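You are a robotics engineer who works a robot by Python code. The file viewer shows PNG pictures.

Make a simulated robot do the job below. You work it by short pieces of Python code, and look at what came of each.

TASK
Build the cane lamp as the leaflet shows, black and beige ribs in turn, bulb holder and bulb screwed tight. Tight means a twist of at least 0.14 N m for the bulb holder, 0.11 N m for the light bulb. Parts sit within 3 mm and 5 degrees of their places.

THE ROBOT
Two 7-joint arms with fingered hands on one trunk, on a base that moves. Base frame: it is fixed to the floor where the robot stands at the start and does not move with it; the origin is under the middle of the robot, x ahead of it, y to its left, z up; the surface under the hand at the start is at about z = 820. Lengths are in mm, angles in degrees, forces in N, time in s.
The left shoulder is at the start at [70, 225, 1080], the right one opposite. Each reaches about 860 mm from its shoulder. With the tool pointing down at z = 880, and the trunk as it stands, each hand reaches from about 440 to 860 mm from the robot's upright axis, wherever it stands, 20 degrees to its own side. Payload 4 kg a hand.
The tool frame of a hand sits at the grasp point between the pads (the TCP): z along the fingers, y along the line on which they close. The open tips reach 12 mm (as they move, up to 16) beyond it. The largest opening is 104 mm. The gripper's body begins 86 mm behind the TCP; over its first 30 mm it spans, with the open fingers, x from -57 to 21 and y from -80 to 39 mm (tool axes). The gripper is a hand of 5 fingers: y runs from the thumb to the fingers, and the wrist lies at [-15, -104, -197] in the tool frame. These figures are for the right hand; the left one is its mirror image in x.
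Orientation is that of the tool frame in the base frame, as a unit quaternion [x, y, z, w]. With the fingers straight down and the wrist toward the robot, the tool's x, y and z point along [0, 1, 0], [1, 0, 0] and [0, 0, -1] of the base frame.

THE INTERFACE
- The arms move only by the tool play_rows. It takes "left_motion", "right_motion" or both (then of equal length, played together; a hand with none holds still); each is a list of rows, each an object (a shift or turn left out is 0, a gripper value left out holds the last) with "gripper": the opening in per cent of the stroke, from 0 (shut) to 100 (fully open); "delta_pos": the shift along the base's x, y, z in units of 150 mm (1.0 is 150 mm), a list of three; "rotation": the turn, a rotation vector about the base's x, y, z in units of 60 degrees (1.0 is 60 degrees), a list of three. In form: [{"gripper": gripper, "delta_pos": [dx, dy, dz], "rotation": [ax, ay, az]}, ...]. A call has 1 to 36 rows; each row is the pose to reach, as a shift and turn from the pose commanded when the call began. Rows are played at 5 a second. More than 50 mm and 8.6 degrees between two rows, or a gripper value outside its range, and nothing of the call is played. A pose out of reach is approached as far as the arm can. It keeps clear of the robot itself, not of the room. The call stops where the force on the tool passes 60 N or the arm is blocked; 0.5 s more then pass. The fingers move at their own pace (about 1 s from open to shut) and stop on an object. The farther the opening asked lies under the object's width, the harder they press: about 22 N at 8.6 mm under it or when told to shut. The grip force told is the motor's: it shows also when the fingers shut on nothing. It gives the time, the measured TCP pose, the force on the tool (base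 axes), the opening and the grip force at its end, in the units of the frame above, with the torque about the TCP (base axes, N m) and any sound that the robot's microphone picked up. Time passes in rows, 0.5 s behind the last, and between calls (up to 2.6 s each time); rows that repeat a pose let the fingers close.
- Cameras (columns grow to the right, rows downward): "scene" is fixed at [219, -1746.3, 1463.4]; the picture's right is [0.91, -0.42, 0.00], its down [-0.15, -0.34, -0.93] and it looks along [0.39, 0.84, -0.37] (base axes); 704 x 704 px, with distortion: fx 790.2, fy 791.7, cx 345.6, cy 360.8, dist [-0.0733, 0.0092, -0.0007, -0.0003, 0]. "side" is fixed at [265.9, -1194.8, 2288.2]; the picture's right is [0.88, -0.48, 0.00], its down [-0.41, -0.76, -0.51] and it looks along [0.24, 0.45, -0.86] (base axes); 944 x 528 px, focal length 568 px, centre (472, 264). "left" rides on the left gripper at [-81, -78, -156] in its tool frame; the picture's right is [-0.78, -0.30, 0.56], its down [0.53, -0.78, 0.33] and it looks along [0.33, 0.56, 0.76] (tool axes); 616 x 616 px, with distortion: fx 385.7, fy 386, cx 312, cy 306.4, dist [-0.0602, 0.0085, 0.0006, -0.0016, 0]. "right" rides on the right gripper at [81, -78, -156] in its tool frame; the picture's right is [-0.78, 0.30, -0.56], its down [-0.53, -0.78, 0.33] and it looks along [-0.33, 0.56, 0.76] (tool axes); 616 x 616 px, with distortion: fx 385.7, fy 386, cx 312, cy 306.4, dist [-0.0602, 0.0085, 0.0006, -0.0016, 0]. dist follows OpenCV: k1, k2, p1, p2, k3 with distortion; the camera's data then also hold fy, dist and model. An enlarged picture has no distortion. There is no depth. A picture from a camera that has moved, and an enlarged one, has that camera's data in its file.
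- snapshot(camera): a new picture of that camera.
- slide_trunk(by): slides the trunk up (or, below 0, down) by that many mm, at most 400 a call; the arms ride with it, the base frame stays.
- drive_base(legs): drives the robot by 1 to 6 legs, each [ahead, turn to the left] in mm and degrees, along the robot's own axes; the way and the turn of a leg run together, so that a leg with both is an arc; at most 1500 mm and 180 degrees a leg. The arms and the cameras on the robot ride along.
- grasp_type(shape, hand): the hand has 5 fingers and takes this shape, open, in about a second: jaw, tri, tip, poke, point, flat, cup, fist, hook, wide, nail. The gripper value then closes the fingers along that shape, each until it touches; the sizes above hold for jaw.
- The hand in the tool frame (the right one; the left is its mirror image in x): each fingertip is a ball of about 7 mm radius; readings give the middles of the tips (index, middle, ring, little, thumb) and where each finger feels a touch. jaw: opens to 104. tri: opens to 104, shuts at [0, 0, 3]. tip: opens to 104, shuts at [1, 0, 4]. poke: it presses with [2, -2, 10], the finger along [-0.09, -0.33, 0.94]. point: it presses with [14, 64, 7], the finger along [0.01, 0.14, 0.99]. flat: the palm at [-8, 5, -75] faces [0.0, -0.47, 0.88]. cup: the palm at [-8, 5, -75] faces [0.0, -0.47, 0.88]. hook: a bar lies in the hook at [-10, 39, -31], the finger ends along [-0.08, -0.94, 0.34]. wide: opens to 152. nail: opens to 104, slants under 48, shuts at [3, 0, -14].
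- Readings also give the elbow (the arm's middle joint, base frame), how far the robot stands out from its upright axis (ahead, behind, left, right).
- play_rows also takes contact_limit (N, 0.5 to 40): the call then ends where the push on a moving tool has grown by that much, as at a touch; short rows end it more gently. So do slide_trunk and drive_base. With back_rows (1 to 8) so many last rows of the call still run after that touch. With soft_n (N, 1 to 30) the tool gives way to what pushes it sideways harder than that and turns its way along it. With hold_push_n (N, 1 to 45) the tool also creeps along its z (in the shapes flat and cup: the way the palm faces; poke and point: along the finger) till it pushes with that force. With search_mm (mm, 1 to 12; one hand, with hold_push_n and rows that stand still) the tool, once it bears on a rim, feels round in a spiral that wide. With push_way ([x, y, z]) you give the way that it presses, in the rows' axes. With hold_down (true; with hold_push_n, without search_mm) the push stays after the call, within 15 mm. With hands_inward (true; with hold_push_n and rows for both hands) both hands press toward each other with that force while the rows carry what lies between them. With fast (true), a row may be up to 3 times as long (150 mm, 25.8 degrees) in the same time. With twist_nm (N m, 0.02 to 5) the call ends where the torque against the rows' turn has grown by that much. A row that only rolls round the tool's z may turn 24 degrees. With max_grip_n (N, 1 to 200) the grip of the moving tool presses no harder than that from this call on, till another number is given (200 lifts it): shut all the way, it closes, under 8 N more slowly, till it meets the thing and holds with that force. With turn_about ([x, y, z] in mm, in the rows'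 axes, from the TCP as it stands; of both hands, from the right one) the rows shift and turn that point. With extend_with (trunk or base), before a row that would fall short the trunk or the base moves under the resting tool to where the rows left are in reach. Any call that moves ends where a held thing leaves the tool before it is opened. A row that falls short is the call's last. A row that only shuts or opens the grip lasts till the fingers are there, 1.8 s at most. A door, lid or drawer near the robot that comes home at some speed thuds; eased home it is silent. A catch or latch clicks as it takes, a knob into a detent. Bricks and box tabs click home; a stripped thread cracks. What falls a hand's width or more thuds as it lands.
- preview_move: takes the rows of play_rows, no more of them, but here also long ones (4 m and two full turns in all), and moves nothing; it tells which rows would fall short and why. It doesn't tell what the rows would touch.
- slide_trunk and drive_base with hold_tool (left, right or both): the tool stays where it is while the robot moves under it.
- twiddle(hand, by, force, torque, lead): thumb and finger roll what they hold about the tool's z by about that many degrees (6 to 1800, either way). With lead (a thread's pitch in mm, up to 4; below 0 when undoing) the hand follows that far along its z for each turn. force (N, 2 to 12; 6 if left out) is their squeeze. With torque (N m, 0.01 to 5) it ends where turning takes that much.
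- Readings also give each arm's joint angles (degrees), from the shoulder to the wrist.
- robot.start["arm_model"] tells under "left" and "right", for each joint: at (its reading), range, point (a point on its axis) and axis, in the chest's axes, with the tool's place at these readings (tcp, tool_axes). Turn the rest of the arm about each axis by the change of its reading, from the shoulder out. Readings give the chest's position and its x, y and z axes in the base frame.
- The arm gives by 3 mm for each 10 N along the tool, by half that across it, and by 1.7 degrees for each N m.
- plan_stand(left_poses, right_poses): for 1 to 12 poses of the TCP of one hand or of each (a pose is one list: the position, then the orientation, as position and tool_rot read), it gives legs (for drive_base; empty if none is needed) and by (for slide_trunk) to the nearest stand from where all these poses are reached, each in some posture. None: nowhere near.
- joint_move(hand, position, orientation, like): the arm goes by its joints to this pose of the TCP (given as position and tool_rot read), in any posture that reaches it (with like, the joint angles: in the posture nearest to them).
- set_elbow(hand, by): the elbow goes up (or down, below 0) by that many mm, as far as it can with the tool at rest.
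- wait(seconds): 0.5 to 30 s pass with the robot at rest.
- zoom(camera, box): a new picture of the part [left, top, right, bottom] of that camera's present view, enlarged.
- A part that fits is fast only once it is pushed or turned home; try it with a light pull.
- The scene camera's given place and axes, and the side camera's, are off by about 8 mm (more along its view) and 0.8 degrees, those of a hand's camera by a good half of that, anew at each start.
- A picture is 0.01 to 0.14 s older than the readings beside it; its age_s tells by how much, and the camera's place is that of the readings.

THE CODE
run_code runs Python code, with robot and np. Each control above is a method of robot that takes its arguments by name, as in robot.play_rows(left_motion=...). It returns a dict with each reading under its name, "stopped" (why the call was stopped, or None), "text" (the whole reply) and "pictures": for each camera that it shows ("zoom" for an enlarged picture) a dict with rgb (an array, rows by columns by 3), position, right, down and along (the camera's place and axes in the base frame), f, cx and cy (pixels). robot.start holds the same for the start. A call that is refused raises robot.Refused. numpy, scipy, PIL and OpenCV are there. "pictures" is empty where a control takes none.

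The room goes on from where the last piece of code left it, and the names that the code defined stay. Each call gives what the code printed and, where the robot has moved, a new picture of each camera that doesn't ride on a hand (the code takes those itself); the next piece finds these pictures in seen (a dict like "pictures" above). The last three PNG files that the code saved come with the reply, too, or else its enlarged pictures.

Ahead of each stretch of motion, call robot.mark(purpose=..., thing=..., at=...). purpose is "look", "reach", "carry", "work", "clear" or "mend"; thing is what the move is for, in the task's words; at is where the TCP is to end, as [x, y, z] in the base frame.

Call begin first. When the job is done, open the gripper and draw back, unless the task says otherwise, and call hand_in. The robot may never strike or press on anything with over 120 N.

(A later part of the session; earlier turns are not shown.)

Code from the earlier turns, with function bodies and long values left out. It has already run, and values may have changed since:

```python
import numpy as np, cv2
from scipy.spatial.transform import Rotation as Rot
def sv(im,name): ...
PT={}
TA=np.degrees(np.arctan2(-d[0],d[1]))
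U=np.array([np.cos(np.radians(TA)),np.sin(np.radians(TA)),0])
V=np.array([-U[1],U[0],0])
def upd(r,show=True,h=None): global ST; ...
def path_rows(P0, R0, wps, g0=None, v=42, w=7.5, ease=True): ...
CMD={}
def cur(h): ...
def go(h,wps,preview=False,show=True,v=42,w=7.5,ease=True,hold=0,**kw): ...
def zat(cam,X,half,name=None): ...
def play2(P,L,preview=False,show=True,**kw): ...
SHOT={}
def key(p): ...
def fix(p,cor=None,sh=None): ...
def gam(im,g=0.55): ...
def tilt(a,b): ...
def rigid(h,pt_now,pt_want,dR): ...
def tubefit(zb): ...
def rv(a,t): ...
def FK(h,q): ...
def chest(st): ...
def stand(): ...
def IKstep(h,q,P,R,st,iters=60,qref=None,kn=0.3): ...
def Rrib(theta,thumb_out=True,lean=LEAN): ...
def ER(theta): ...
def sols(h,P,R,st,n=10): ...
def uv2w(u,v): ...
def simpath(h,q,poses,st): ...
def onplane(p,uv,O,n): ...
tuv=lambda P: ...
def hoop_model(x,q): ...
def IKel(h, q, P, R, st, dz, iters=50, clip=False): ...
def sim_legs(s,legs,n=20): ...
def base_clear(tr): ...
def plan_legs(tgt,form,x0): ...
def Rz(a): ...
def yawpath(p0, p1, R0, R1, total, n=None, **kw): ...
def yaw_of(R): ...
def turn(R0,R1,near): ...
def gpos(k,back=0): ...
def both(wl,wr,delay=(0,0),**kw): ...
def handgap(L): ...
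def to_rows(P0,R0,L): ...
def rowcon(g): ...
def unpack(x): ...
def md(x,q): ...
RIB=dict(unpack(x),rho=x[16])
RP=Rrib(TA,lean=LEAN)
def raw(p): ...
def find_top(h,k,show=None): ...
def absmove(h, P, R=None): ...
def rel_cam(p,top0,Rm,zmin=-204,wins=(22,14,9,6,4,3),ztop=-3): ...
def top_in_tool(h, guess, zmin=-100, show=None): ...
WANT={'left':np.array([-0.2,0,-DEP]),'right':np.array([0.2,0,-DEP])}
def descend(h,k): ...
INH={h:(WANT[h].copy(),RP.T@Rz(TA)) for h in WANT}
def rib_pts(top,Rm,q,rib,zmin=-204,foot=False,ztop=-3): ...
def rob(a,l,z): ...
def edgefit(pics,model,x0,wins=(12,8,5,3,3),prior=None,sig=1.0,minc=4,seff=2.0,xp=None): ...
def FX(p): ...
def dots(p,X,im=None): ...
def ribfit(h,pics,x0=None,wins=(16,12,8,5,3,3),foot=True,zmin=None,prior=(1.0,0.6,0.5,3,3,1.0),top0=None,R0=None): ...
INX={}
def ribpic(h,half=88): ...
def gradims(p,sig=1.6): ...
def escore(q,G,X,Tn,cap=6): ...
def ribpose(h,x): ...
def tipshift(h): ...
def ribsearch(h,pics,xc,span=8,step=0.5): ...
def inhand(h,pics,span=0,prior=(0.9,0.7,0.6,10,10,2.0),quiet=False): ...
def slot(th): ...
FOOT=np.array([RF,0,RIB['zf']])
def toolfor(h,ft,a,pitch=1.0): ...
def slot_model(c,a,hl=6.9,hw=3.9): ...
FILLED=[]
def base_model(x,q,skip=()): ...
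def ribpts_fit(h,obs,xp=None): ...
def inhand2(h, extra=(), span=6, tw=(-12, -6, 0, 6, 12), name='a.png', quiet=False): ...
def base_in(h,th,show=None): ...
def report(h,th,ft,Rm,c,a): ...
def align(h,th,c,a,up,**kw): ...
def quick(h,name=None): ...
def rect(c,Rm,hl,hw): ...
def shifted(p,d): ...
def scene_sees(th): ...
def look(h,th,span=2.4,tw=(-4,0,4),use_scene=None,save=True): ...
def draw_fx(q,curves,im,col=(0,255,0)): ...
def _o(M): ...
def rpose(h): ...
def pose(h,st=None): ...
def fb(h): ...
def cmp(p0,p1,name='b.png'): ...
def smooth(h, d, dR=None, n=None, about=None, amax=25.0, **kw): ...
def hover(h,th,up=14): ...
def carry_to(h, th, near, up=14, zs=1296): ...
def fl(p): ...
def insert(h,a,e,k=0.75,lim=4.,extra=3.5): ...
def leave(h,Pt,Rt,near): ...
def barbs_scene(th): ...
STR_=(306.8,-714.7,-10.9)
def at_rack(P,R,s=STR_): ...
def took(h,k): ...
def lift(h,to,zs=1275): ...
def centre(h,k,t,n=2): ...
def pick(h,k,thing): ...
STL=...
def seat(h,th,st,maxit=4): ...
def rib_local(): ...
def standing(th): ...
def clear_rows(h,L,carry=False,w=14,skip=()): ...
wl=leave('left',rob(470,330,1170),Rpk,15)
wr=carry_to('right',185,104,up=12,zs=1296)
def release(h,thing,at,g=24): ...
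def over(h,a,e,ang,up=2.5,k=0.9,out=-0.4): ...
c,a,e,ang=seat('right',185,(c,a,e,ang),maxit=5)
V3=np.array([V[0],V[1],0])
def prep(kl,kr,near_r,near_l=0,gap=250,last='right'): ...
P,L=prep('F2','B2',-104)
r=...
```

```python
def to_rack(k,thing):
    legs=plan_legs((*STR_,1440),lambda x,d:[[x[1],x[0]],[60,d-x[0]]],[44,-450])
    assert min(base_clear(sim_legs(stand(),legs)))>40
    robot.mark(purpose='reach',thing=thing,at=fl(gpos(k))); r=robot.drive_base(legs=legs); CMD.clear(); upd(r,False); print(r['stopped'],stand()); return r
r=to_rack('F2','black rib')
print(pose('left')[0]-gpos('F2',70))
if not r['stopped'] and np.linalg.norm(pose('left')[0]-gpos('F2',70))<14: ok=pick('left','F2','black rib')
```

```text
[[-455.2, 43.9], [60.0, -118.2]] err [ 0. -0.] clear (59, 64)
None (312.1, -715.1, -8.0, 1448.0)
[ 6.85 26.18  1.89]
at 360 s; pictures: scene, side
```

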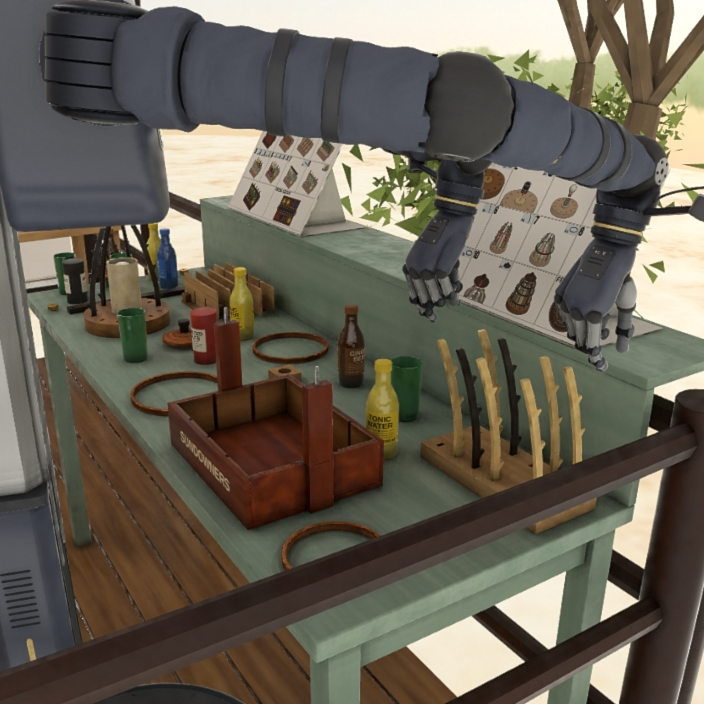

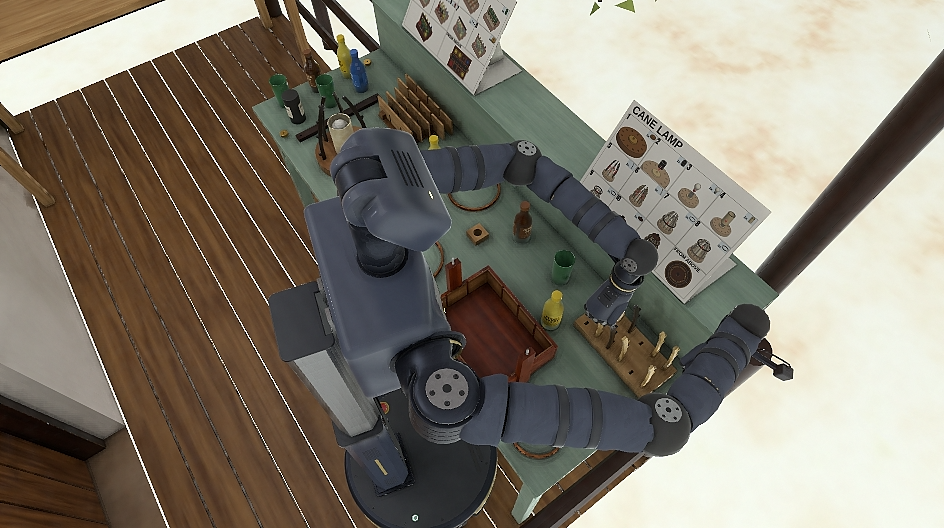

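```python
def find_top(h,k,show=None):
    p=zat(h,PT[k]+[22,0,-55],78); sh=SHOT.pop(key(p),None)
    md=lambda x,q:rib_pts(PT[k]+[x[0],x[1],0],Rz(TA)@tilt(x[2],x[3]),q,RIB)
    x,inf=edgefit([p],md,np.zeros(4),wins=(14,10,7,5,3,3),prior=np.array([3,3,.3,.3]))
    if show: sv(dots(p,md(x,fix(p))[0],gam(p['rgb'],0.7)),show)
    if sh is not None: SHOT[key(p)]=sh
    print(h,k,'top off',x,inf)
    return PT[k]+([x[0],x[1],0] if inf['inl']>0.75 and np.hypot(x[0],x[1])<4 else 0)
def descend(h,k):
    top=find_top(h,k,show='b.png'); G=top-RP@WANT[h]; off=(pose(h)[0]-G)@RP; w=[]
    if np.hypot(off[0],off[1])>5: w=[dict(absmove(h,G-36*RP[:,2],RP),v=26,blend=10)]
    go(h,w+[dict(absmove(h,G,RP),v=15)],show=False)
    return top_in_tool(h,PT[k],show='a.png')
ok=pick('left','F2','black rib')
```

```text
left F2 top off [ 0.35 -1.58 -0.03  0.08] {'n': 97, 'med': 0.28, 'inl': 0.9}
left top in tool [-0.92  0.32 -4.75] {'n': 100, 'med': 0.27, 'inl': 0.98}
left top in tool [-0.71  0.31 -9.22] {'n': 99, 'med': 0.5, 'inl': 0.98}
left top in tool [ 0.15 -0.46 -8.99] {'n': 88, 'med': 0.46, 'inl': 0.91}
tips [-1.9, 9.0, 3.8] [-0.1, -13.6, 2.5] width 7.4 force 7.1 [[-2.7, 4.7, 3.3], None, None, None, [-0.2, -7.6, 2.2]]
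at 364 s; pictures: scene, side, b.png, a.png
```

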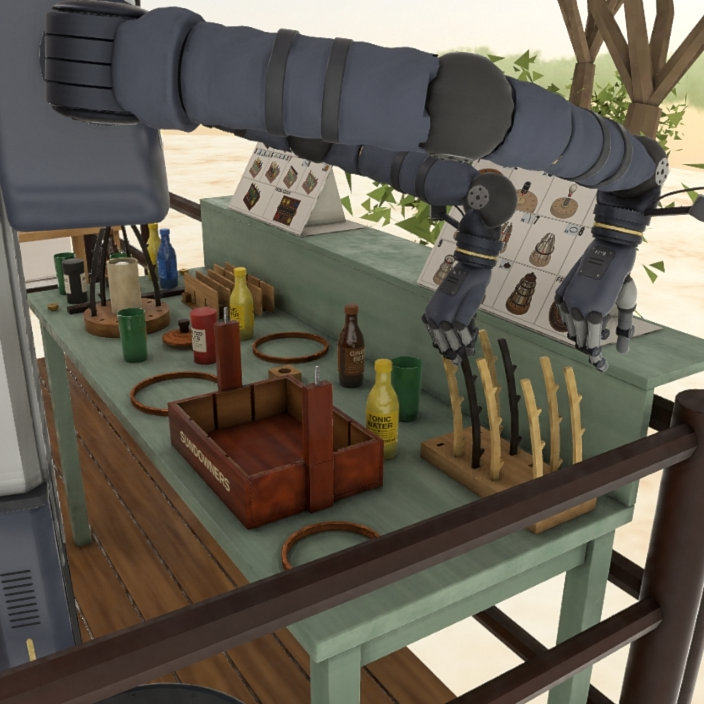

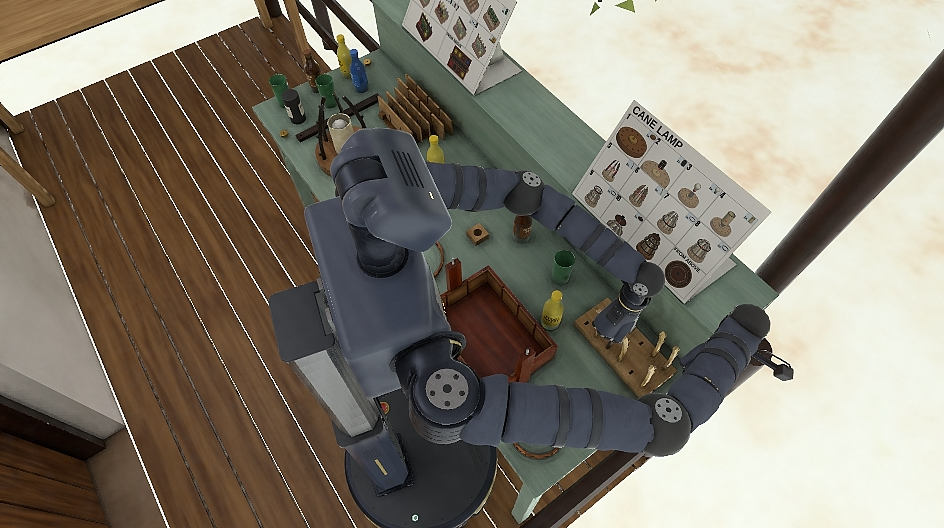

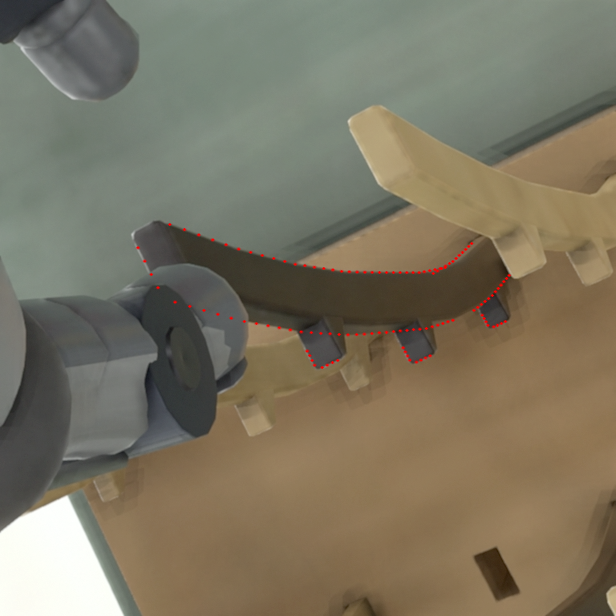

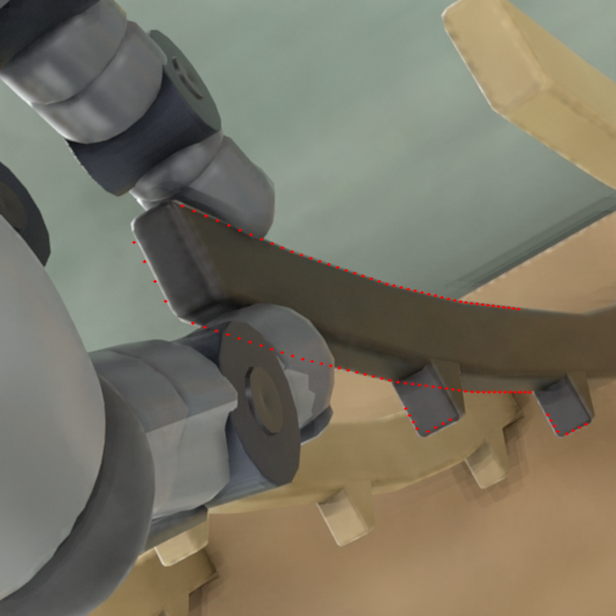

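```python
def swap_over(kr,thing,lto,delay=8):
    wl=lift('left',lto,zs=1290); wr=[dict(absmove('right',gpos(kr,55),RP),g=24)]
    P,L=both(wl,wr,delay=(0,delay)); g_=handgap(L); print('gap',g_); r=play2(P,L,preview=True)
    if 'every row' in r['text'] and g_>60:
        robot.mark(purpose='carry',thing=thing,at=fl(wl[-1]['p']))
        r=play2(P,L,show=False); print(r['stopped']); inhand2('left',name='c.png'); return not r['stopped']
ok=swap_over('B2','black rib',rob(500,150,1293),delay=9)
if ok: ok=pick('right','B2','black rib')
```

```text
gap 104
16 rows; every row is in reach
left fingertips at the last pose, as now bent (base frame): [[821.0, -634.0, 1289.0], [813.0, -645.0, 1346.0], [815.0, -662.0, 1354.0], [815.0, -673.0, 1361.0], [841.0, -633.0, 1298.0]]
right fingertips at the last pose, as now bent (base frame): [[866.0, -847.0, 1088.0], [867.0, -839.0, 1145.0], [865.0, -822.0, 1153.0], [861.0, -810.0, 1160.0], [902.0, -842.0, 1104.0]]
None
left t=368.6 change [ 0.88  1.03  0.6   1.06  0.22 -1.75] {'n': 115, 'med': 0.25, 'inl': 0.92} 622 foot [ 873.34 -624.7  1079.73] tips [-1.9, 9.0, 3.8] [-0.3, -12.4, 3.5]
right B2 top off [ 0.6  -0.29 -0.02 -0.05] {'n': 103, 'med': 0.47, 'inl': 0.97}
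right top in tool [-1.6   0.55 -7.61] {'n': 100, 'med': 0.55, 'inl': 0.93}
right top in tool [ 0.66  0.76 -9.3 ] {'n': 99, 'med': 0.52, 'inl': 0.97}
right top in tool [ 1.    0.85 -9.22] {'n': 86, 'med': 0.48, 'inl': 0.9}
tips [0.8, 12.7, 3.4] [0.4, -10.0, 2.6] width 7.4 force 7.1 [[0.9, 8.1, 4.4], None, None, None, [0.1, -5.2, 2.7]]
at 373 s; pictures: scene, side, c.png, b.png, a.png
```

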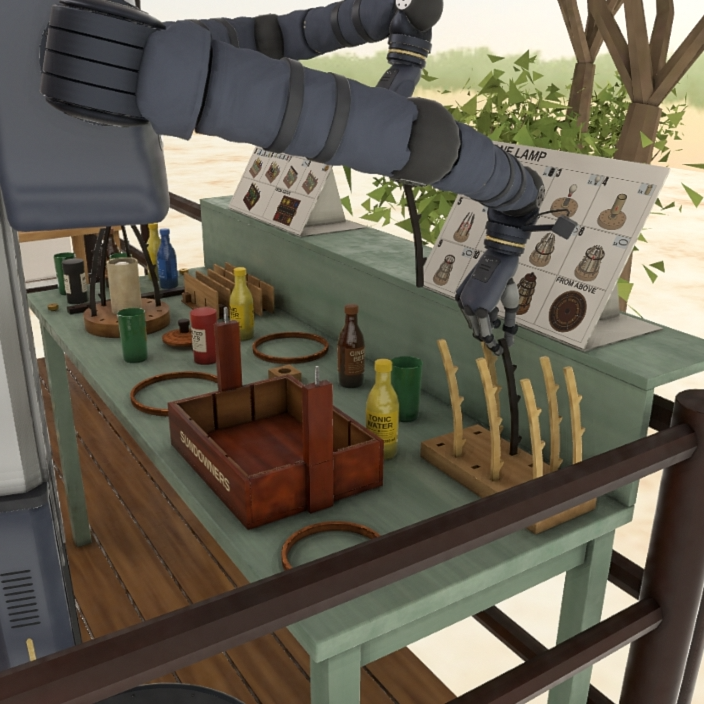

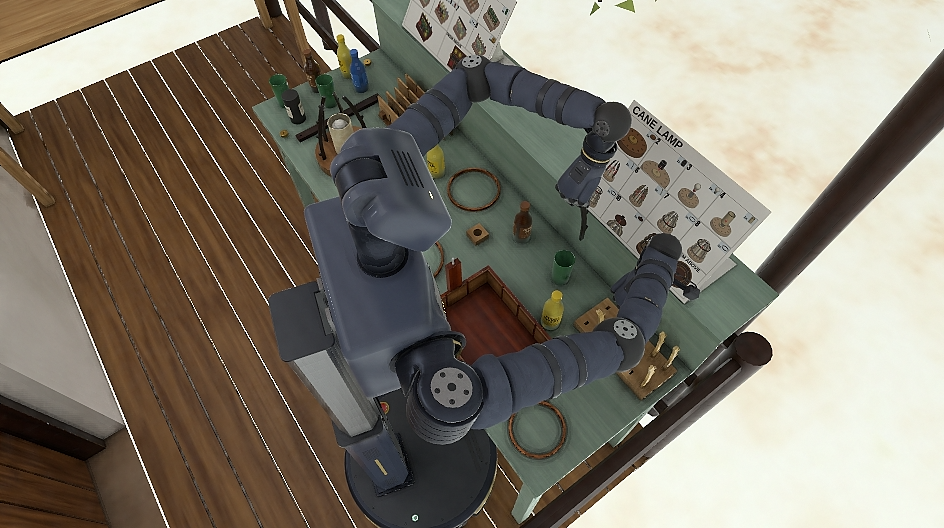

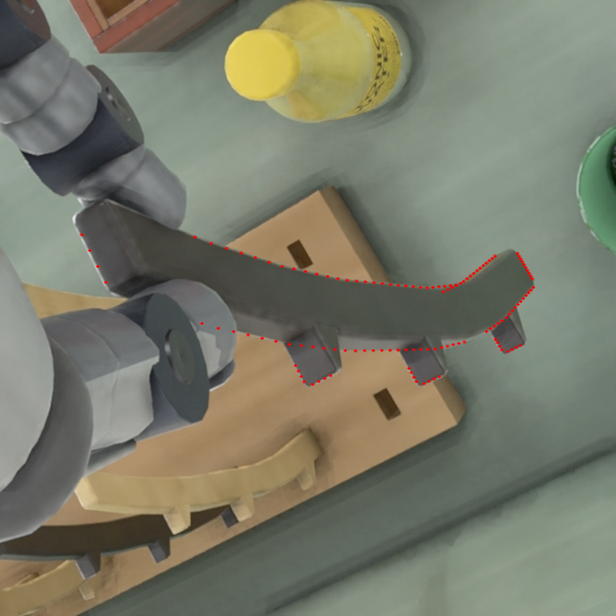

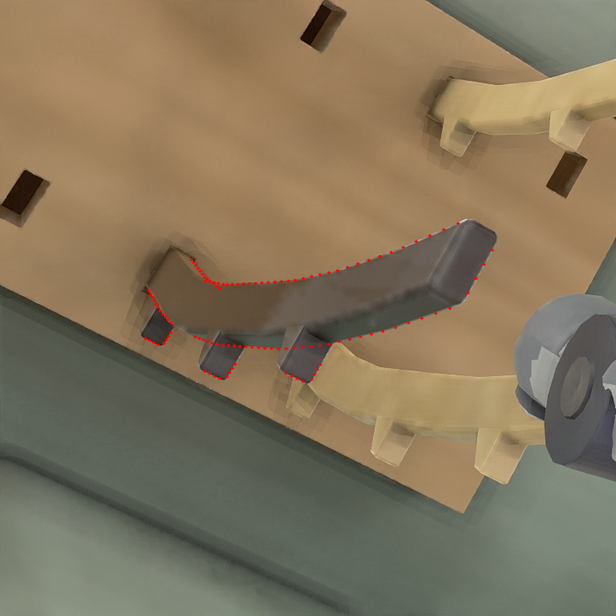

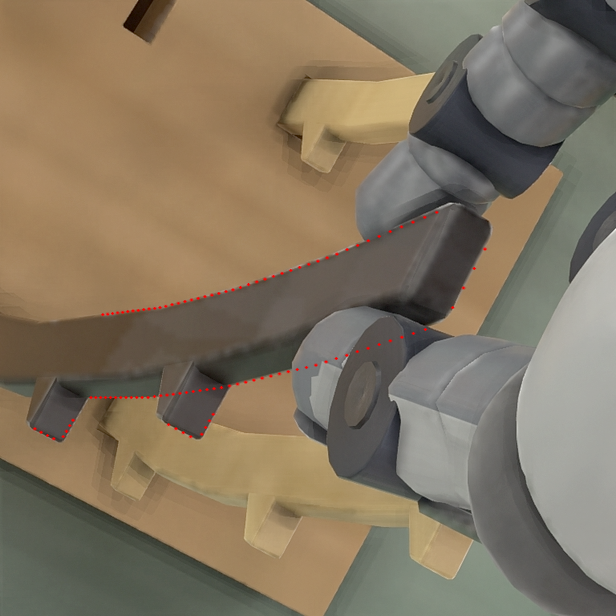

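```python
def lift_and_drive(thing,first,th):
    wr=lift('right',rob(490,-270,1296),zs=1290); r=go('right',wr,preview=True)
    if 'every row' not in r['text']: return False
    robot.mark(purpose='carry',thing=thing,at=fl(wr[-1]['p']))
    r=go('right',wr,show=False); top,Rm,ft,p=inhand2('right',name='b.png'); print(r['stopped'])
    if r['stopped'] or ft[2]<1070 or np.abs(INX['right'][3:]).max()>12: return False
    legs=plan_legs(STL,lambda x,d:[[-60,x[0]],[x[1],d-x[0]]],[115,440])
    if min(base_clear(sim_legs(stand(),legs)))<38: return False
    robot.mark(purpose='carry',thing=thing,at=fl(hover(first,th)[0]))
    r=robot.drive_base(legs=legs); CMD.clear(); upd(r,False); print(r['stopped'],stand())
    inhand2('left',name='a.png'); inhand2('right',name='b.png'); return not r['stopped']
ok=lift_and_drive('black rib','left',305)
if ok:
    wl=carry_to('left',305,224,up=12,zs=1296); L=path_rows(*cur('left'),wl); print(clear_rows('left',L,True),handgap({'left':L,'right':[(*cur('right'),None)]*len(L)})); r=go('left',wl,preview=True)
```

```text
15 rows; every row is in reach
right fingertips at the last pose, as now bent (base frame): [[752.0, -1053.0, 1291.0], [744.0, -1045.0, 1350.0], [741.0, -1028.0, 1359.0], [738.0, -1018.0, 1364.0], [772.0, -1049.0, 1300.0]]
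right t=376.2 change [-0.18 -0.66  0.06 -0.7  -0.22  1.61] {'n': 111, 'med': 0.39, 'inl': 0.91} 568 foot [  803.77 -1047.88  1080.46] tips [0.8, 12.7, 3.4] [1.2, -10.4, 2.9]
None
[[-60.0, 115.8], [456.6, -44.3]] err [-0. -0.] clear (46, 59)
None (313.9, -309.2, 64.1, 1446.3)
left t=384.4 change [ 1.7   1.19  0.89  0.5   0.18 -0.89] {'n': 115, 'med': 0.26, 'inl': 0.88} 608 foot [ 406.73  259.07 1077.38] tips [-2.2, 8.2, 4.2] [-1.0, -13.7, 3.0]
right t=384.4 change [ 0.31 -0.93 -0.26 -0.64 -0.12  1.15] {'n': 113, 'med': 0.46, 'inl': 0.86} 614 foot [ 785.37   61.86 1080.92] tips [0.8, 12.7, 3.4] [1.2, -10.4, 2.9]
(np.float64(25.2), np.float64(29.7)) 113
38 rows; every row is in reach
left fingertips at the last pose, as now bent (base frame): [[528.0, 125.0, 1081.0], [512.0, 130.0, 1143.0], [498.0, 120.0, 1152.0], [487.0, 115.0, 1156.0], [538.0, 109.0, 1090.0]]
at 384 s; pictures: scene, side, a.png, b.png
```

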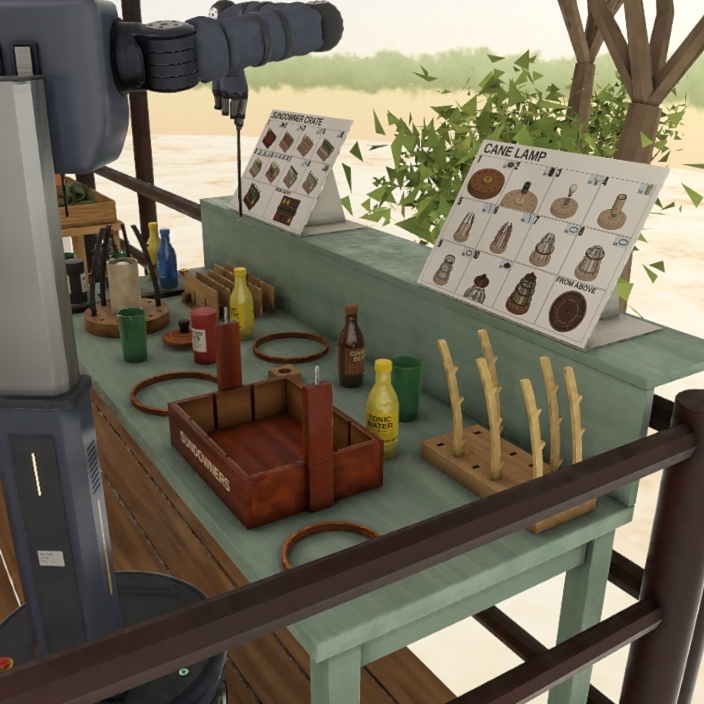

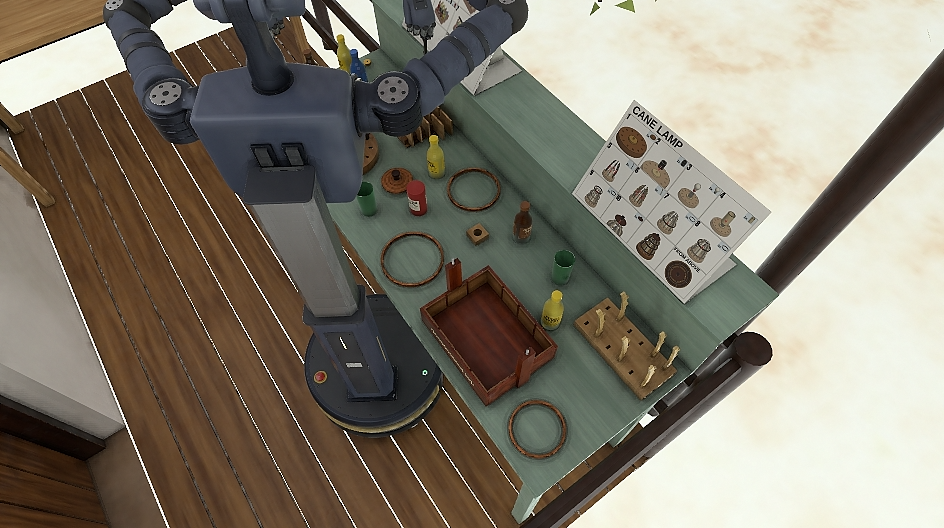

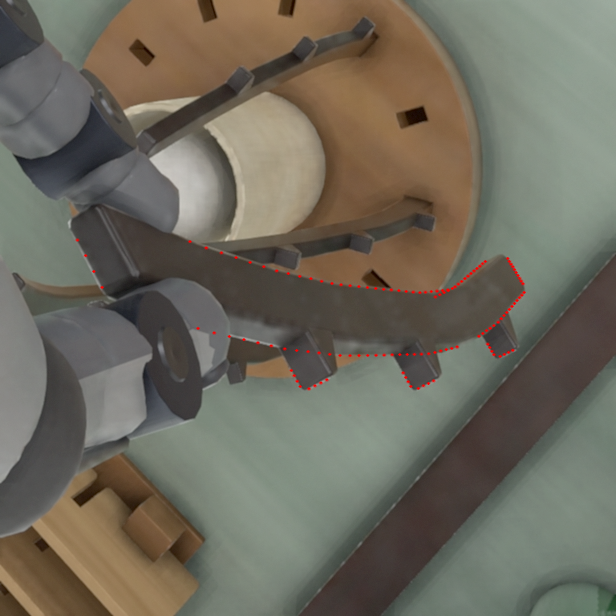

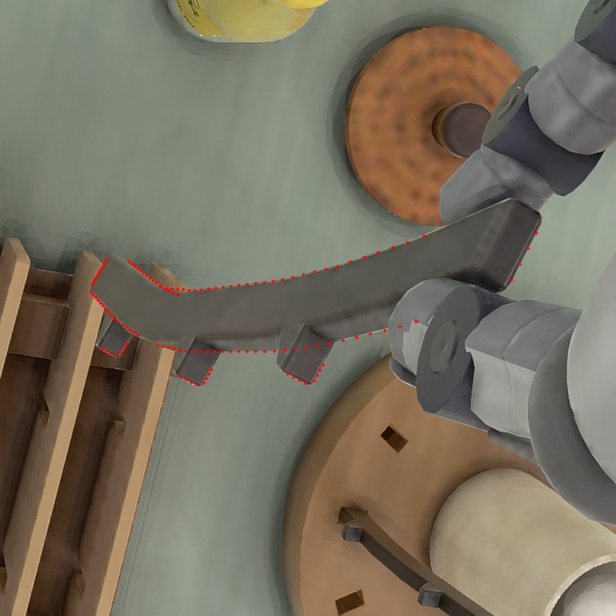

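```python
r=go('left',wl,w=8.3)
inhand2('left',name=None); c,a,e,ang=look('left',305)
```

```text
time: 392.4 | left_position: [529.1, 118.6, 1087.9] | left_tool_rot: [-0.304, 0.934, -0.178, 0.053] | left_wrist_force: [0.0, 0.7, -0.5] | left_moment: [0.01, 0.02, -0.03] | left_grip_width: 5.0 | left_grasp_force: 7.0 | left_touch: [[-0.9, 5.0, 4.1], -, -, -, [-1.1, -7.1, 2.8]] | left_joint angles: [86.9, 9.2, -110.7, 90.9, 77.9, -82.1, 147.1] | left joints allow a turn about the tool's z of: [360.0, -80.0] | robot x, y, heading: [313.9, -309.2, 64.1]
left t=392.4 change [ 0.88  1.03  0.27  1.03 -2.07 -2.19] {'n': 115, 'med': 0.38, 'inl': 0.97} 626 foot [559.51  81.16 870.39] tips [-1.6, 9.2, 5.4] [-0.9, -11.8, 2.6]
base off [ 0.49  1.23 -0.03  0.8 ] {'n': 139, 'med': 0.31, 'inl': 0.88}
left t=392.4 change [ 1.03  0.99  0.09  1.09 -1.96 -2.49] {'n': 280, 'med': 0.52, 'inl': 0.87} 998 tips [-1.6, 9.2, 5.4] [-0.9, -11.8, 2.6]
foot vs slot (out,side,up) [ 8.06 -1.65 15.37] angles [ 0.48 -1.99 -1.72]
at 392 s; pictures: scene, side, a.png
```

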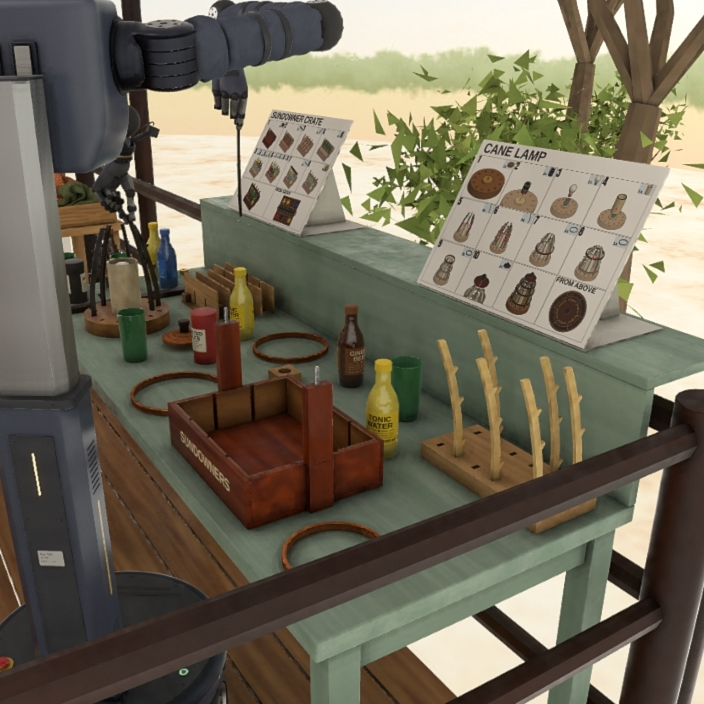

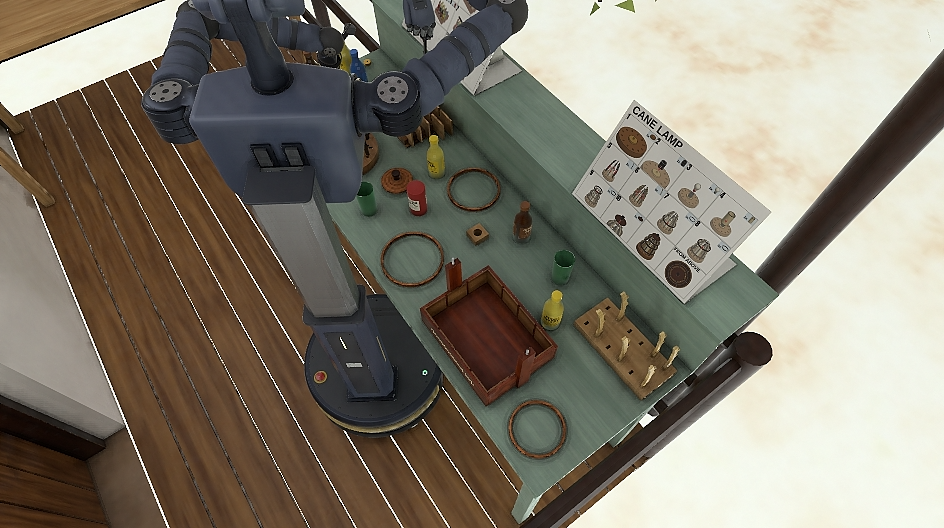

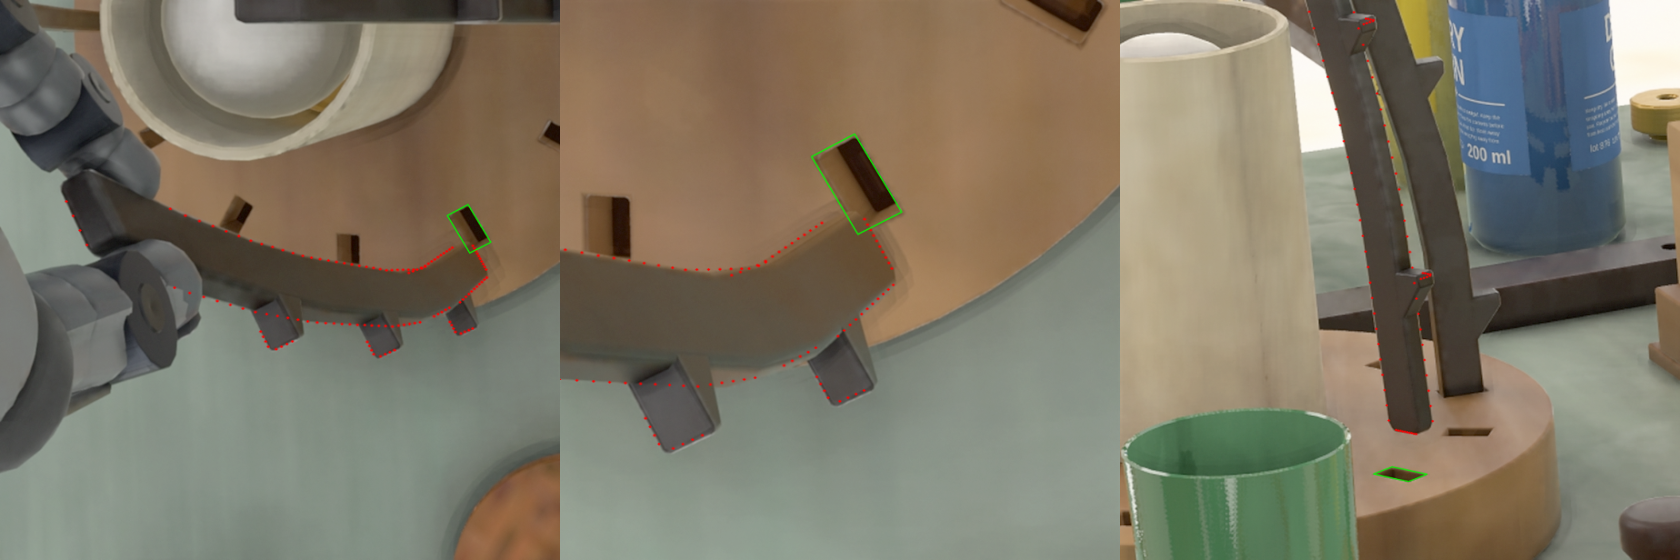

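```python
c,a,e,ang=seat('left',305,(c,a,e,ang),maxit=5)
```

```text
base off [ 1.34  0.94 -0.1   1.99] {'n': 107, 'med': 0.47, 'inl': 0.91}
left t=394.8 change [ 1.06  2.07  0.94 -0.35 -1.8   2.4 ] {'n': 278, 'med': 0.71, 'inl': 0.87} 959 tips [-1.6, 9.2, 5.4] [-1.8, -11.5, 3.6]
foot vs slot (out,side,up) [ 0.76 -1.43  3.3 ] angles [-1.04 -0.82  3.12]
base off [ 0.45  0.76 -0.1   1.98] {'n': 105, 'med': 0.45, 'inl': 0.94}
left t=395.8 change [ 1.    1.78  0.94  0.13 -2.01  1.  ] {'n': 279, 'med': 0.55, 'inl': 0.9} 981 tips [-1.6, 9.2, 5.4] [-1.8, -11.5, 3.6]
foot vs slot (out,side,up) [1.51 0.11 2.97] angles [-0.57 -1.04  1.69]
base off [0.24 0.34 0.01 0.22] {'n': 111, 'med': 0.32, 'inl': 0.88}
left t=396.7 change [ 0.92  1.75  0.76  0.03 -1.99  0.85] {'n': 278, 'med': 0.49, 'inl': 0.91} 974 tips [-1.6, 9.2, 5.4] [-1.8, -11.5, 3.6]
foot vs slot (out,side,up) [-0.75  0.08  2.66] angles [-0.66 -1.09  1.58]
base off [ 1.29  1.37 -0.12 -0.03] {'n': 103, 'med': 0.49, 'inl': 0.95}
left t=398.2 change [ 0.95  1.68  0.91  0.46 -2.32  0.14] {'n': 266, 'med': 0.75, 'inl': 0.87} 930 tips [-1.6, 9.2, 5.4] [-1.7, -12.4, 3.3]
foot vs slot (out,side,up) [ 0.32  0.46 -5.86] angles [-0.25 -1.25  0.94]
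STOPPED stopped in row 7 (left hand): the force on the tool changed by as much as was asked; the commanded pose now lies on the row's line, as far along as the tool got
down 12.5 of 13.6 [-0.6, -0.3, 1.0]
base off [ 0.66  0.18 -0.11  0.54] {'n': 100, 'med': 0.47, 'inl': 0.83}
left t=400.2 change [ 1.74  1.13  2.09 -0.   -1.99  0.42] {'n': 262, 'med': 0.55, 'inl': 0.88} 928 tips [-1.0, 7.8, 3.9] [0.1, -12.6, 3.5]
foot vs slot (out,side,up) [  0.65  -1.   -17.87] angles [-0.7  -1.04  1.16]
at 400 s; pictures: scene, side, a.png
```

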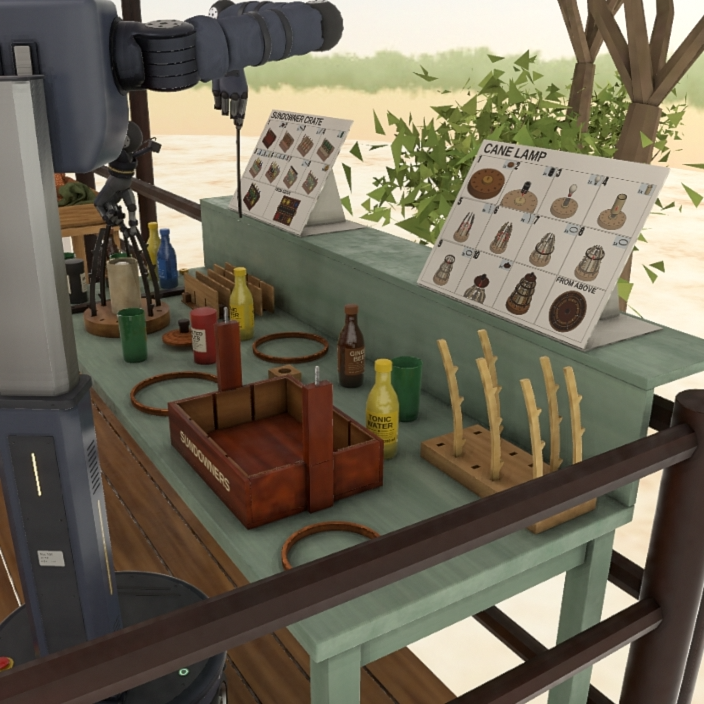

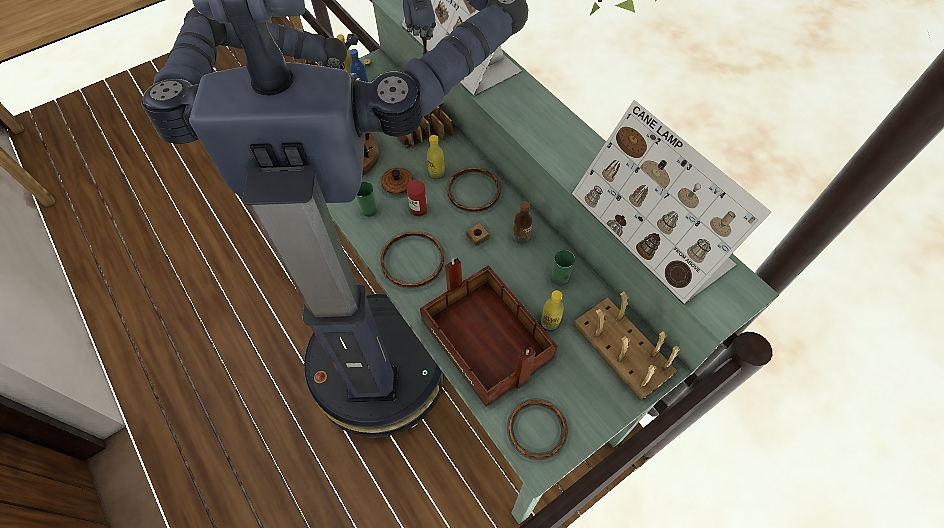

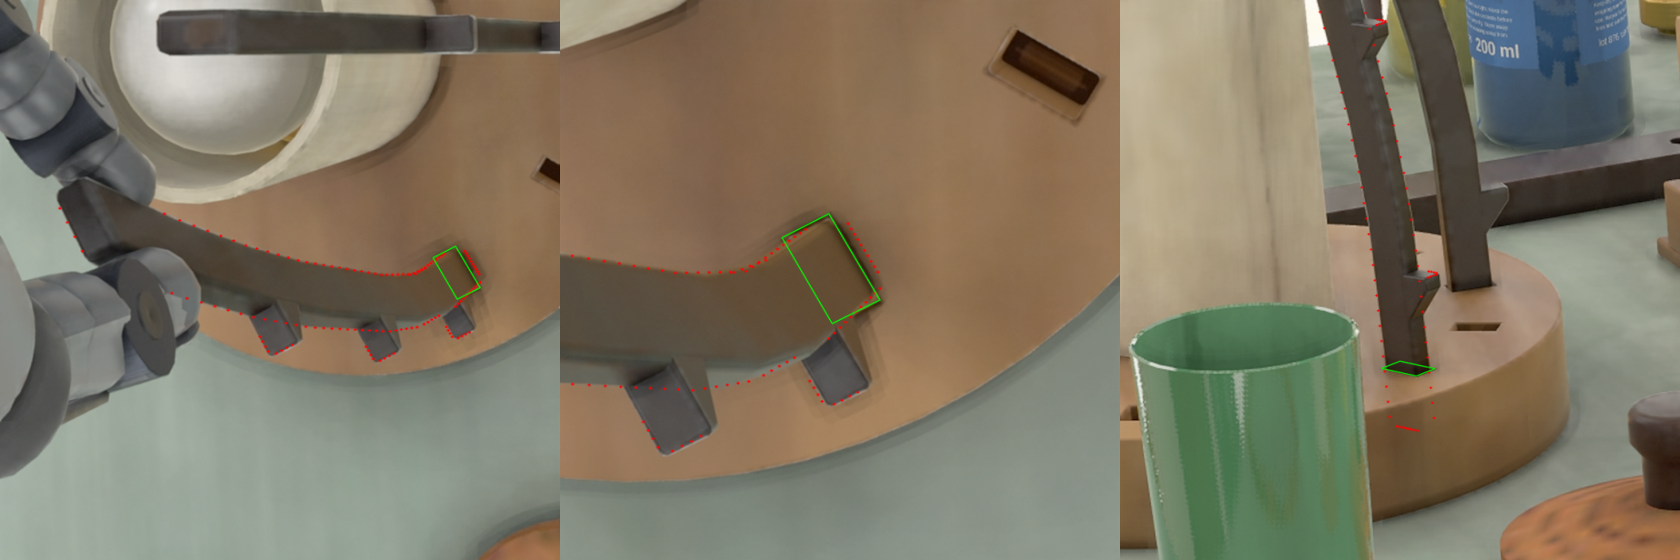

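```python
FILLED.append(305)
def leave(h,Pt,Rt,near,quick=0.75):
    P0,R0=cur(h); P1=P0-38*R0[:,2]; tot=turn(R0,Rt,near); w=yawpath(P1,Pt,R0,Rt,tot,n=max(2,int(np.ceil(abs(tot)/30)))); n=len(w)
    if abs(tot)>90:
        for i,x in enumerate(w):
            u=(i+1)/n; s=1-(1-u)**2.2; x['p']=P1+(np.array(Pt)-P1)*s
    return [dict(p=P1,R=R0,v=25,blend=12)]+w
def change_over(thl,thr,near_l,near_r,thing,nxt=None,delay=3):
    Rpk=Rrib(stand()[2]+18.1,lean=22.5)
    wl=leave('left',rob(470,330,1170),Rpk,near_l); wr=carry_to('right',thr,near_r,up=10,zs=1296)
    P,L=both(wl,wr,delay=(0,delay)); g_=handgap(L); cl=clear_rows('left',L['left'],w=24,skip=(thl,)); cr=clear_rows('right',L['right'],True); print('gap',g_,cl,cr)
    r=play2(P,L,preview=True)
    if 'every row' not in r['text'] or g_<70 or cl[0]<2 or min(cr)<4: return None
    release('left',thing,wl[-1]['p'],24)
    robot.mark(purpose='carry',thing=thing,at=fl(wr[-1]['p']))
    r=play2(P,L,show=False); print(r['stopped'])
    inhand2('right',name=None); return look('right',thr)
st=change_over(305,245,-224,164,'black rib',delay=5)
```

```text
gap 122 (np.float64(18.0), 1000000000.0) (np.float64(22.9), np.float64(34.4))
35 rows; every row is in reach
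left fingertips at the last pose, as now bent (base frame): [[219.0, 252.0, 1164.0], [226.0, 236.0, 1225.0], [243.0, 234.0, 1233.0], [255.0, 230.0, 1238.0], [223.0, 271.0, 1173.0]]
right fingertips at the last pose, as now bent (base frame): [[497.0, 123.0, 1078.0], [509.0, 129.0, 1141.0], [524.0, 121.0, 1148.0], [535.0, 117.0, 1153.0], [489.0, 105.0, 1087.0]]
opened 23.6 [-0.4, 0.3, -0.3] [528.2, 124.3, 1053.4] [0.1, 20.7, 4.2] [-0.6, -21.3, 2.5]
None
right t=409.8 change [ 0.3  -0.06 -0.06 -1.42  0.96  2.8 ] {'n': 111, 'med': 0.71, 'inl': 0.83} 539 foot [476.75  84.36 864.83] tips [1.3, 10.5, 4.4] [-0.1, -10.4, 2.4]
base off [-0.91 -0.32 -0.15 -0.92] {'n': 109, 'med': 0.28, 'inl': 0.91}
right t=409.8 change [ 0.66 -0.11 -0.8  -0.69  1.16  1.76] {'n': 259, 'med': 0.59, 'inl': 0.85} 886 tips [1.3, 10.5, 4.4] [-0.1, -10.4, 2.4]
foot vs slot (out,side,up) [-4.89  2.4  10.93] angles [0.06 1.19 0.51]
at 410 s; pictures: scene, side, a.png
```

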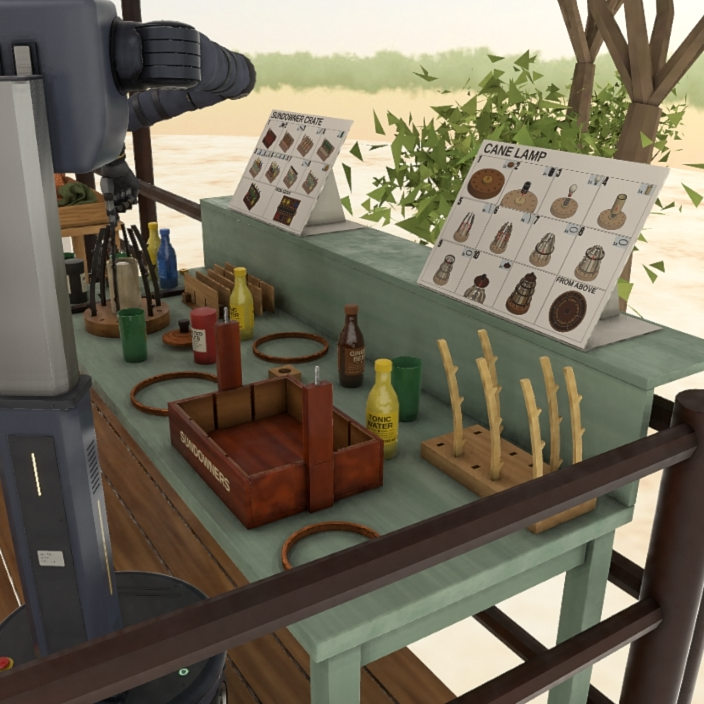

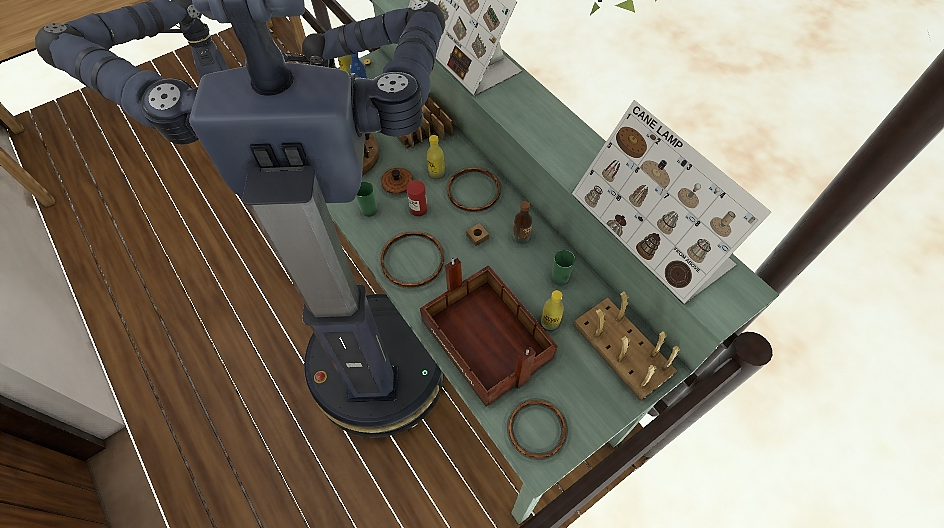

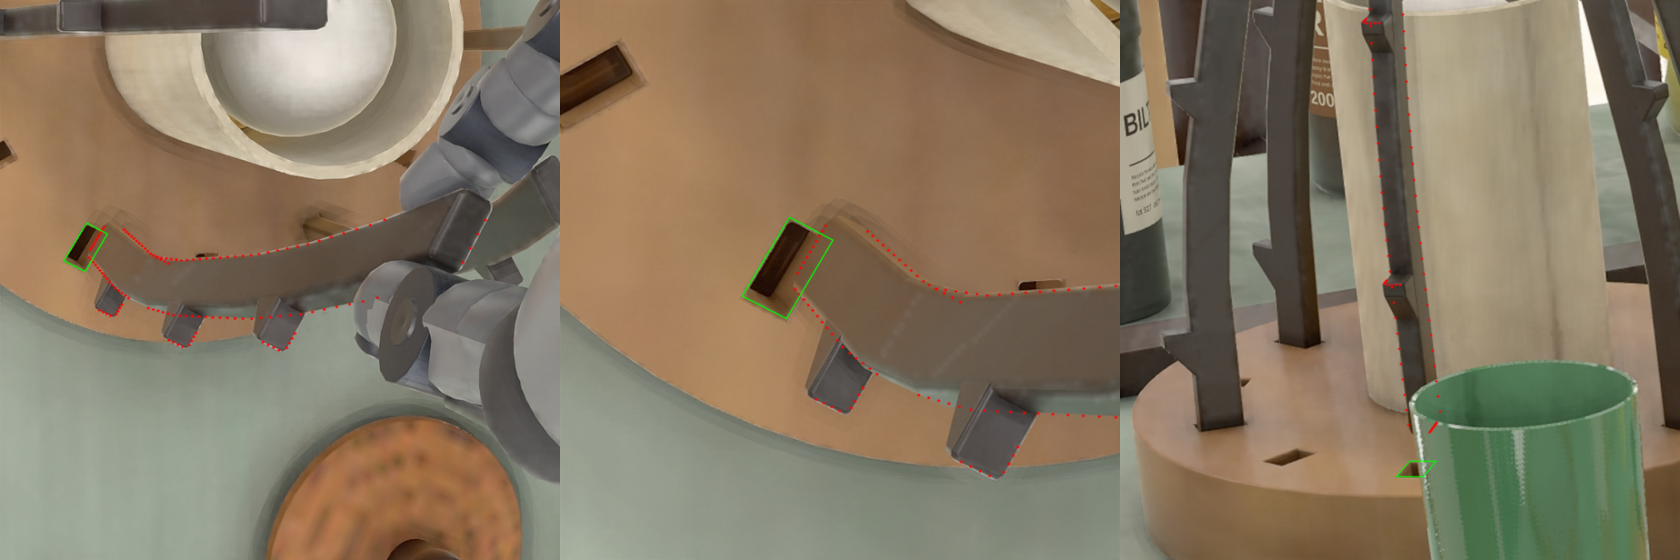

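```python
st=seat('right',245,st,maxit=5)
```

```text
base off [-0.7  -1.5  -0.17 -1.27] {'n': 101, 'med': 0.26, 'inl': 0.89}
right t=411.4 change [ 0.64 -0.11 -0.81 -0.63  1.12  1.99] {'n': 272, 'med': 0.57, 'inl': 0.86} 927 tips [1.3, 10.5, 4.4] [-0.1, -10.4, 2.4]
foot vs slot (out,side,up) [-0.17 -0.92  3.69] angles [ 0.14 -0.25  0.98]
base off [-0.17 -0.39 -0.08 -0.24] {'n': 105, 'med': 0.26, 'inl': 0.88}
right t=412.5 change [ 0.38 -0.54 -0.65  0.08  0.14  0.67] {'n': 260, 'med': 0.6, 'inl': 0.84} 897 tips [1.3, 10.5, 4.4] [1.1, -9.6, 3.0]
foot vs slot (out,side,up) [3.26 1.51 2.57] angles [ 0.88 -1.06 -0.28]
base off [-0.15  1.84 -0.09 -2.68] {'n': 100, 'med': 0.26, 'inl': 0.89}
right t=413.6 change [ 0.39 -0.5  -0.62  0.09  0.15  0.61] {'n': 262, 'med': 0.63, 'inl': 0.85} 907 tips [1.3, 10.5, 4.4] [1.1, -9.6, 3.0]
foot vs slot (out,side,up) [0.14 0.83 1.89] angles [ 0.74 -1.   -0.39]
base off [-0.56 -1.04 -0.17 -0.4 ] {'n': 101, 'med': 0.26, 'inl': 0.9}
right t=415.0 change [ 0.67  0.08 -0.95 -0.57  0.    2.83] {'n': 264, 'med': 0.5, 'inl': 0.88} 942 tips [1.3, 10.5, 4.4] [0.1, -9.5, 3.2]
foot vs slot (out,side,up) [-0.04 -0.2  -3.81] angles [ 0.23 -1.23  1.86]
STOPPED stopped in row 7 (right hand): the force on the tool changed by as much as was asked; the commanded pose now lies on the row's line, as far along as the tool got
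down 14.9 of 15.7 [-0.8, -0.2, 0.7]
base off [-0.02 -0.27  0.01 -0.39] {'n': 97, 'med': 0.25, 'inl': 0.9}
right t=416.9 change [ 0.67 -0.29 -0.38  0.54  0.13  0.49] {'n': 262, 'med': 0.53, 'inl': 0.85} 843 tips [1.3, 10.5, 4.4] [0.1, -9.5, 3.2]
foot vs slot (out,side,up) [  0.6    0.66 -18.25] angles [ 1.27 -1.1  -0.53]
at 417 s; pictures: scene, side, a.png
```

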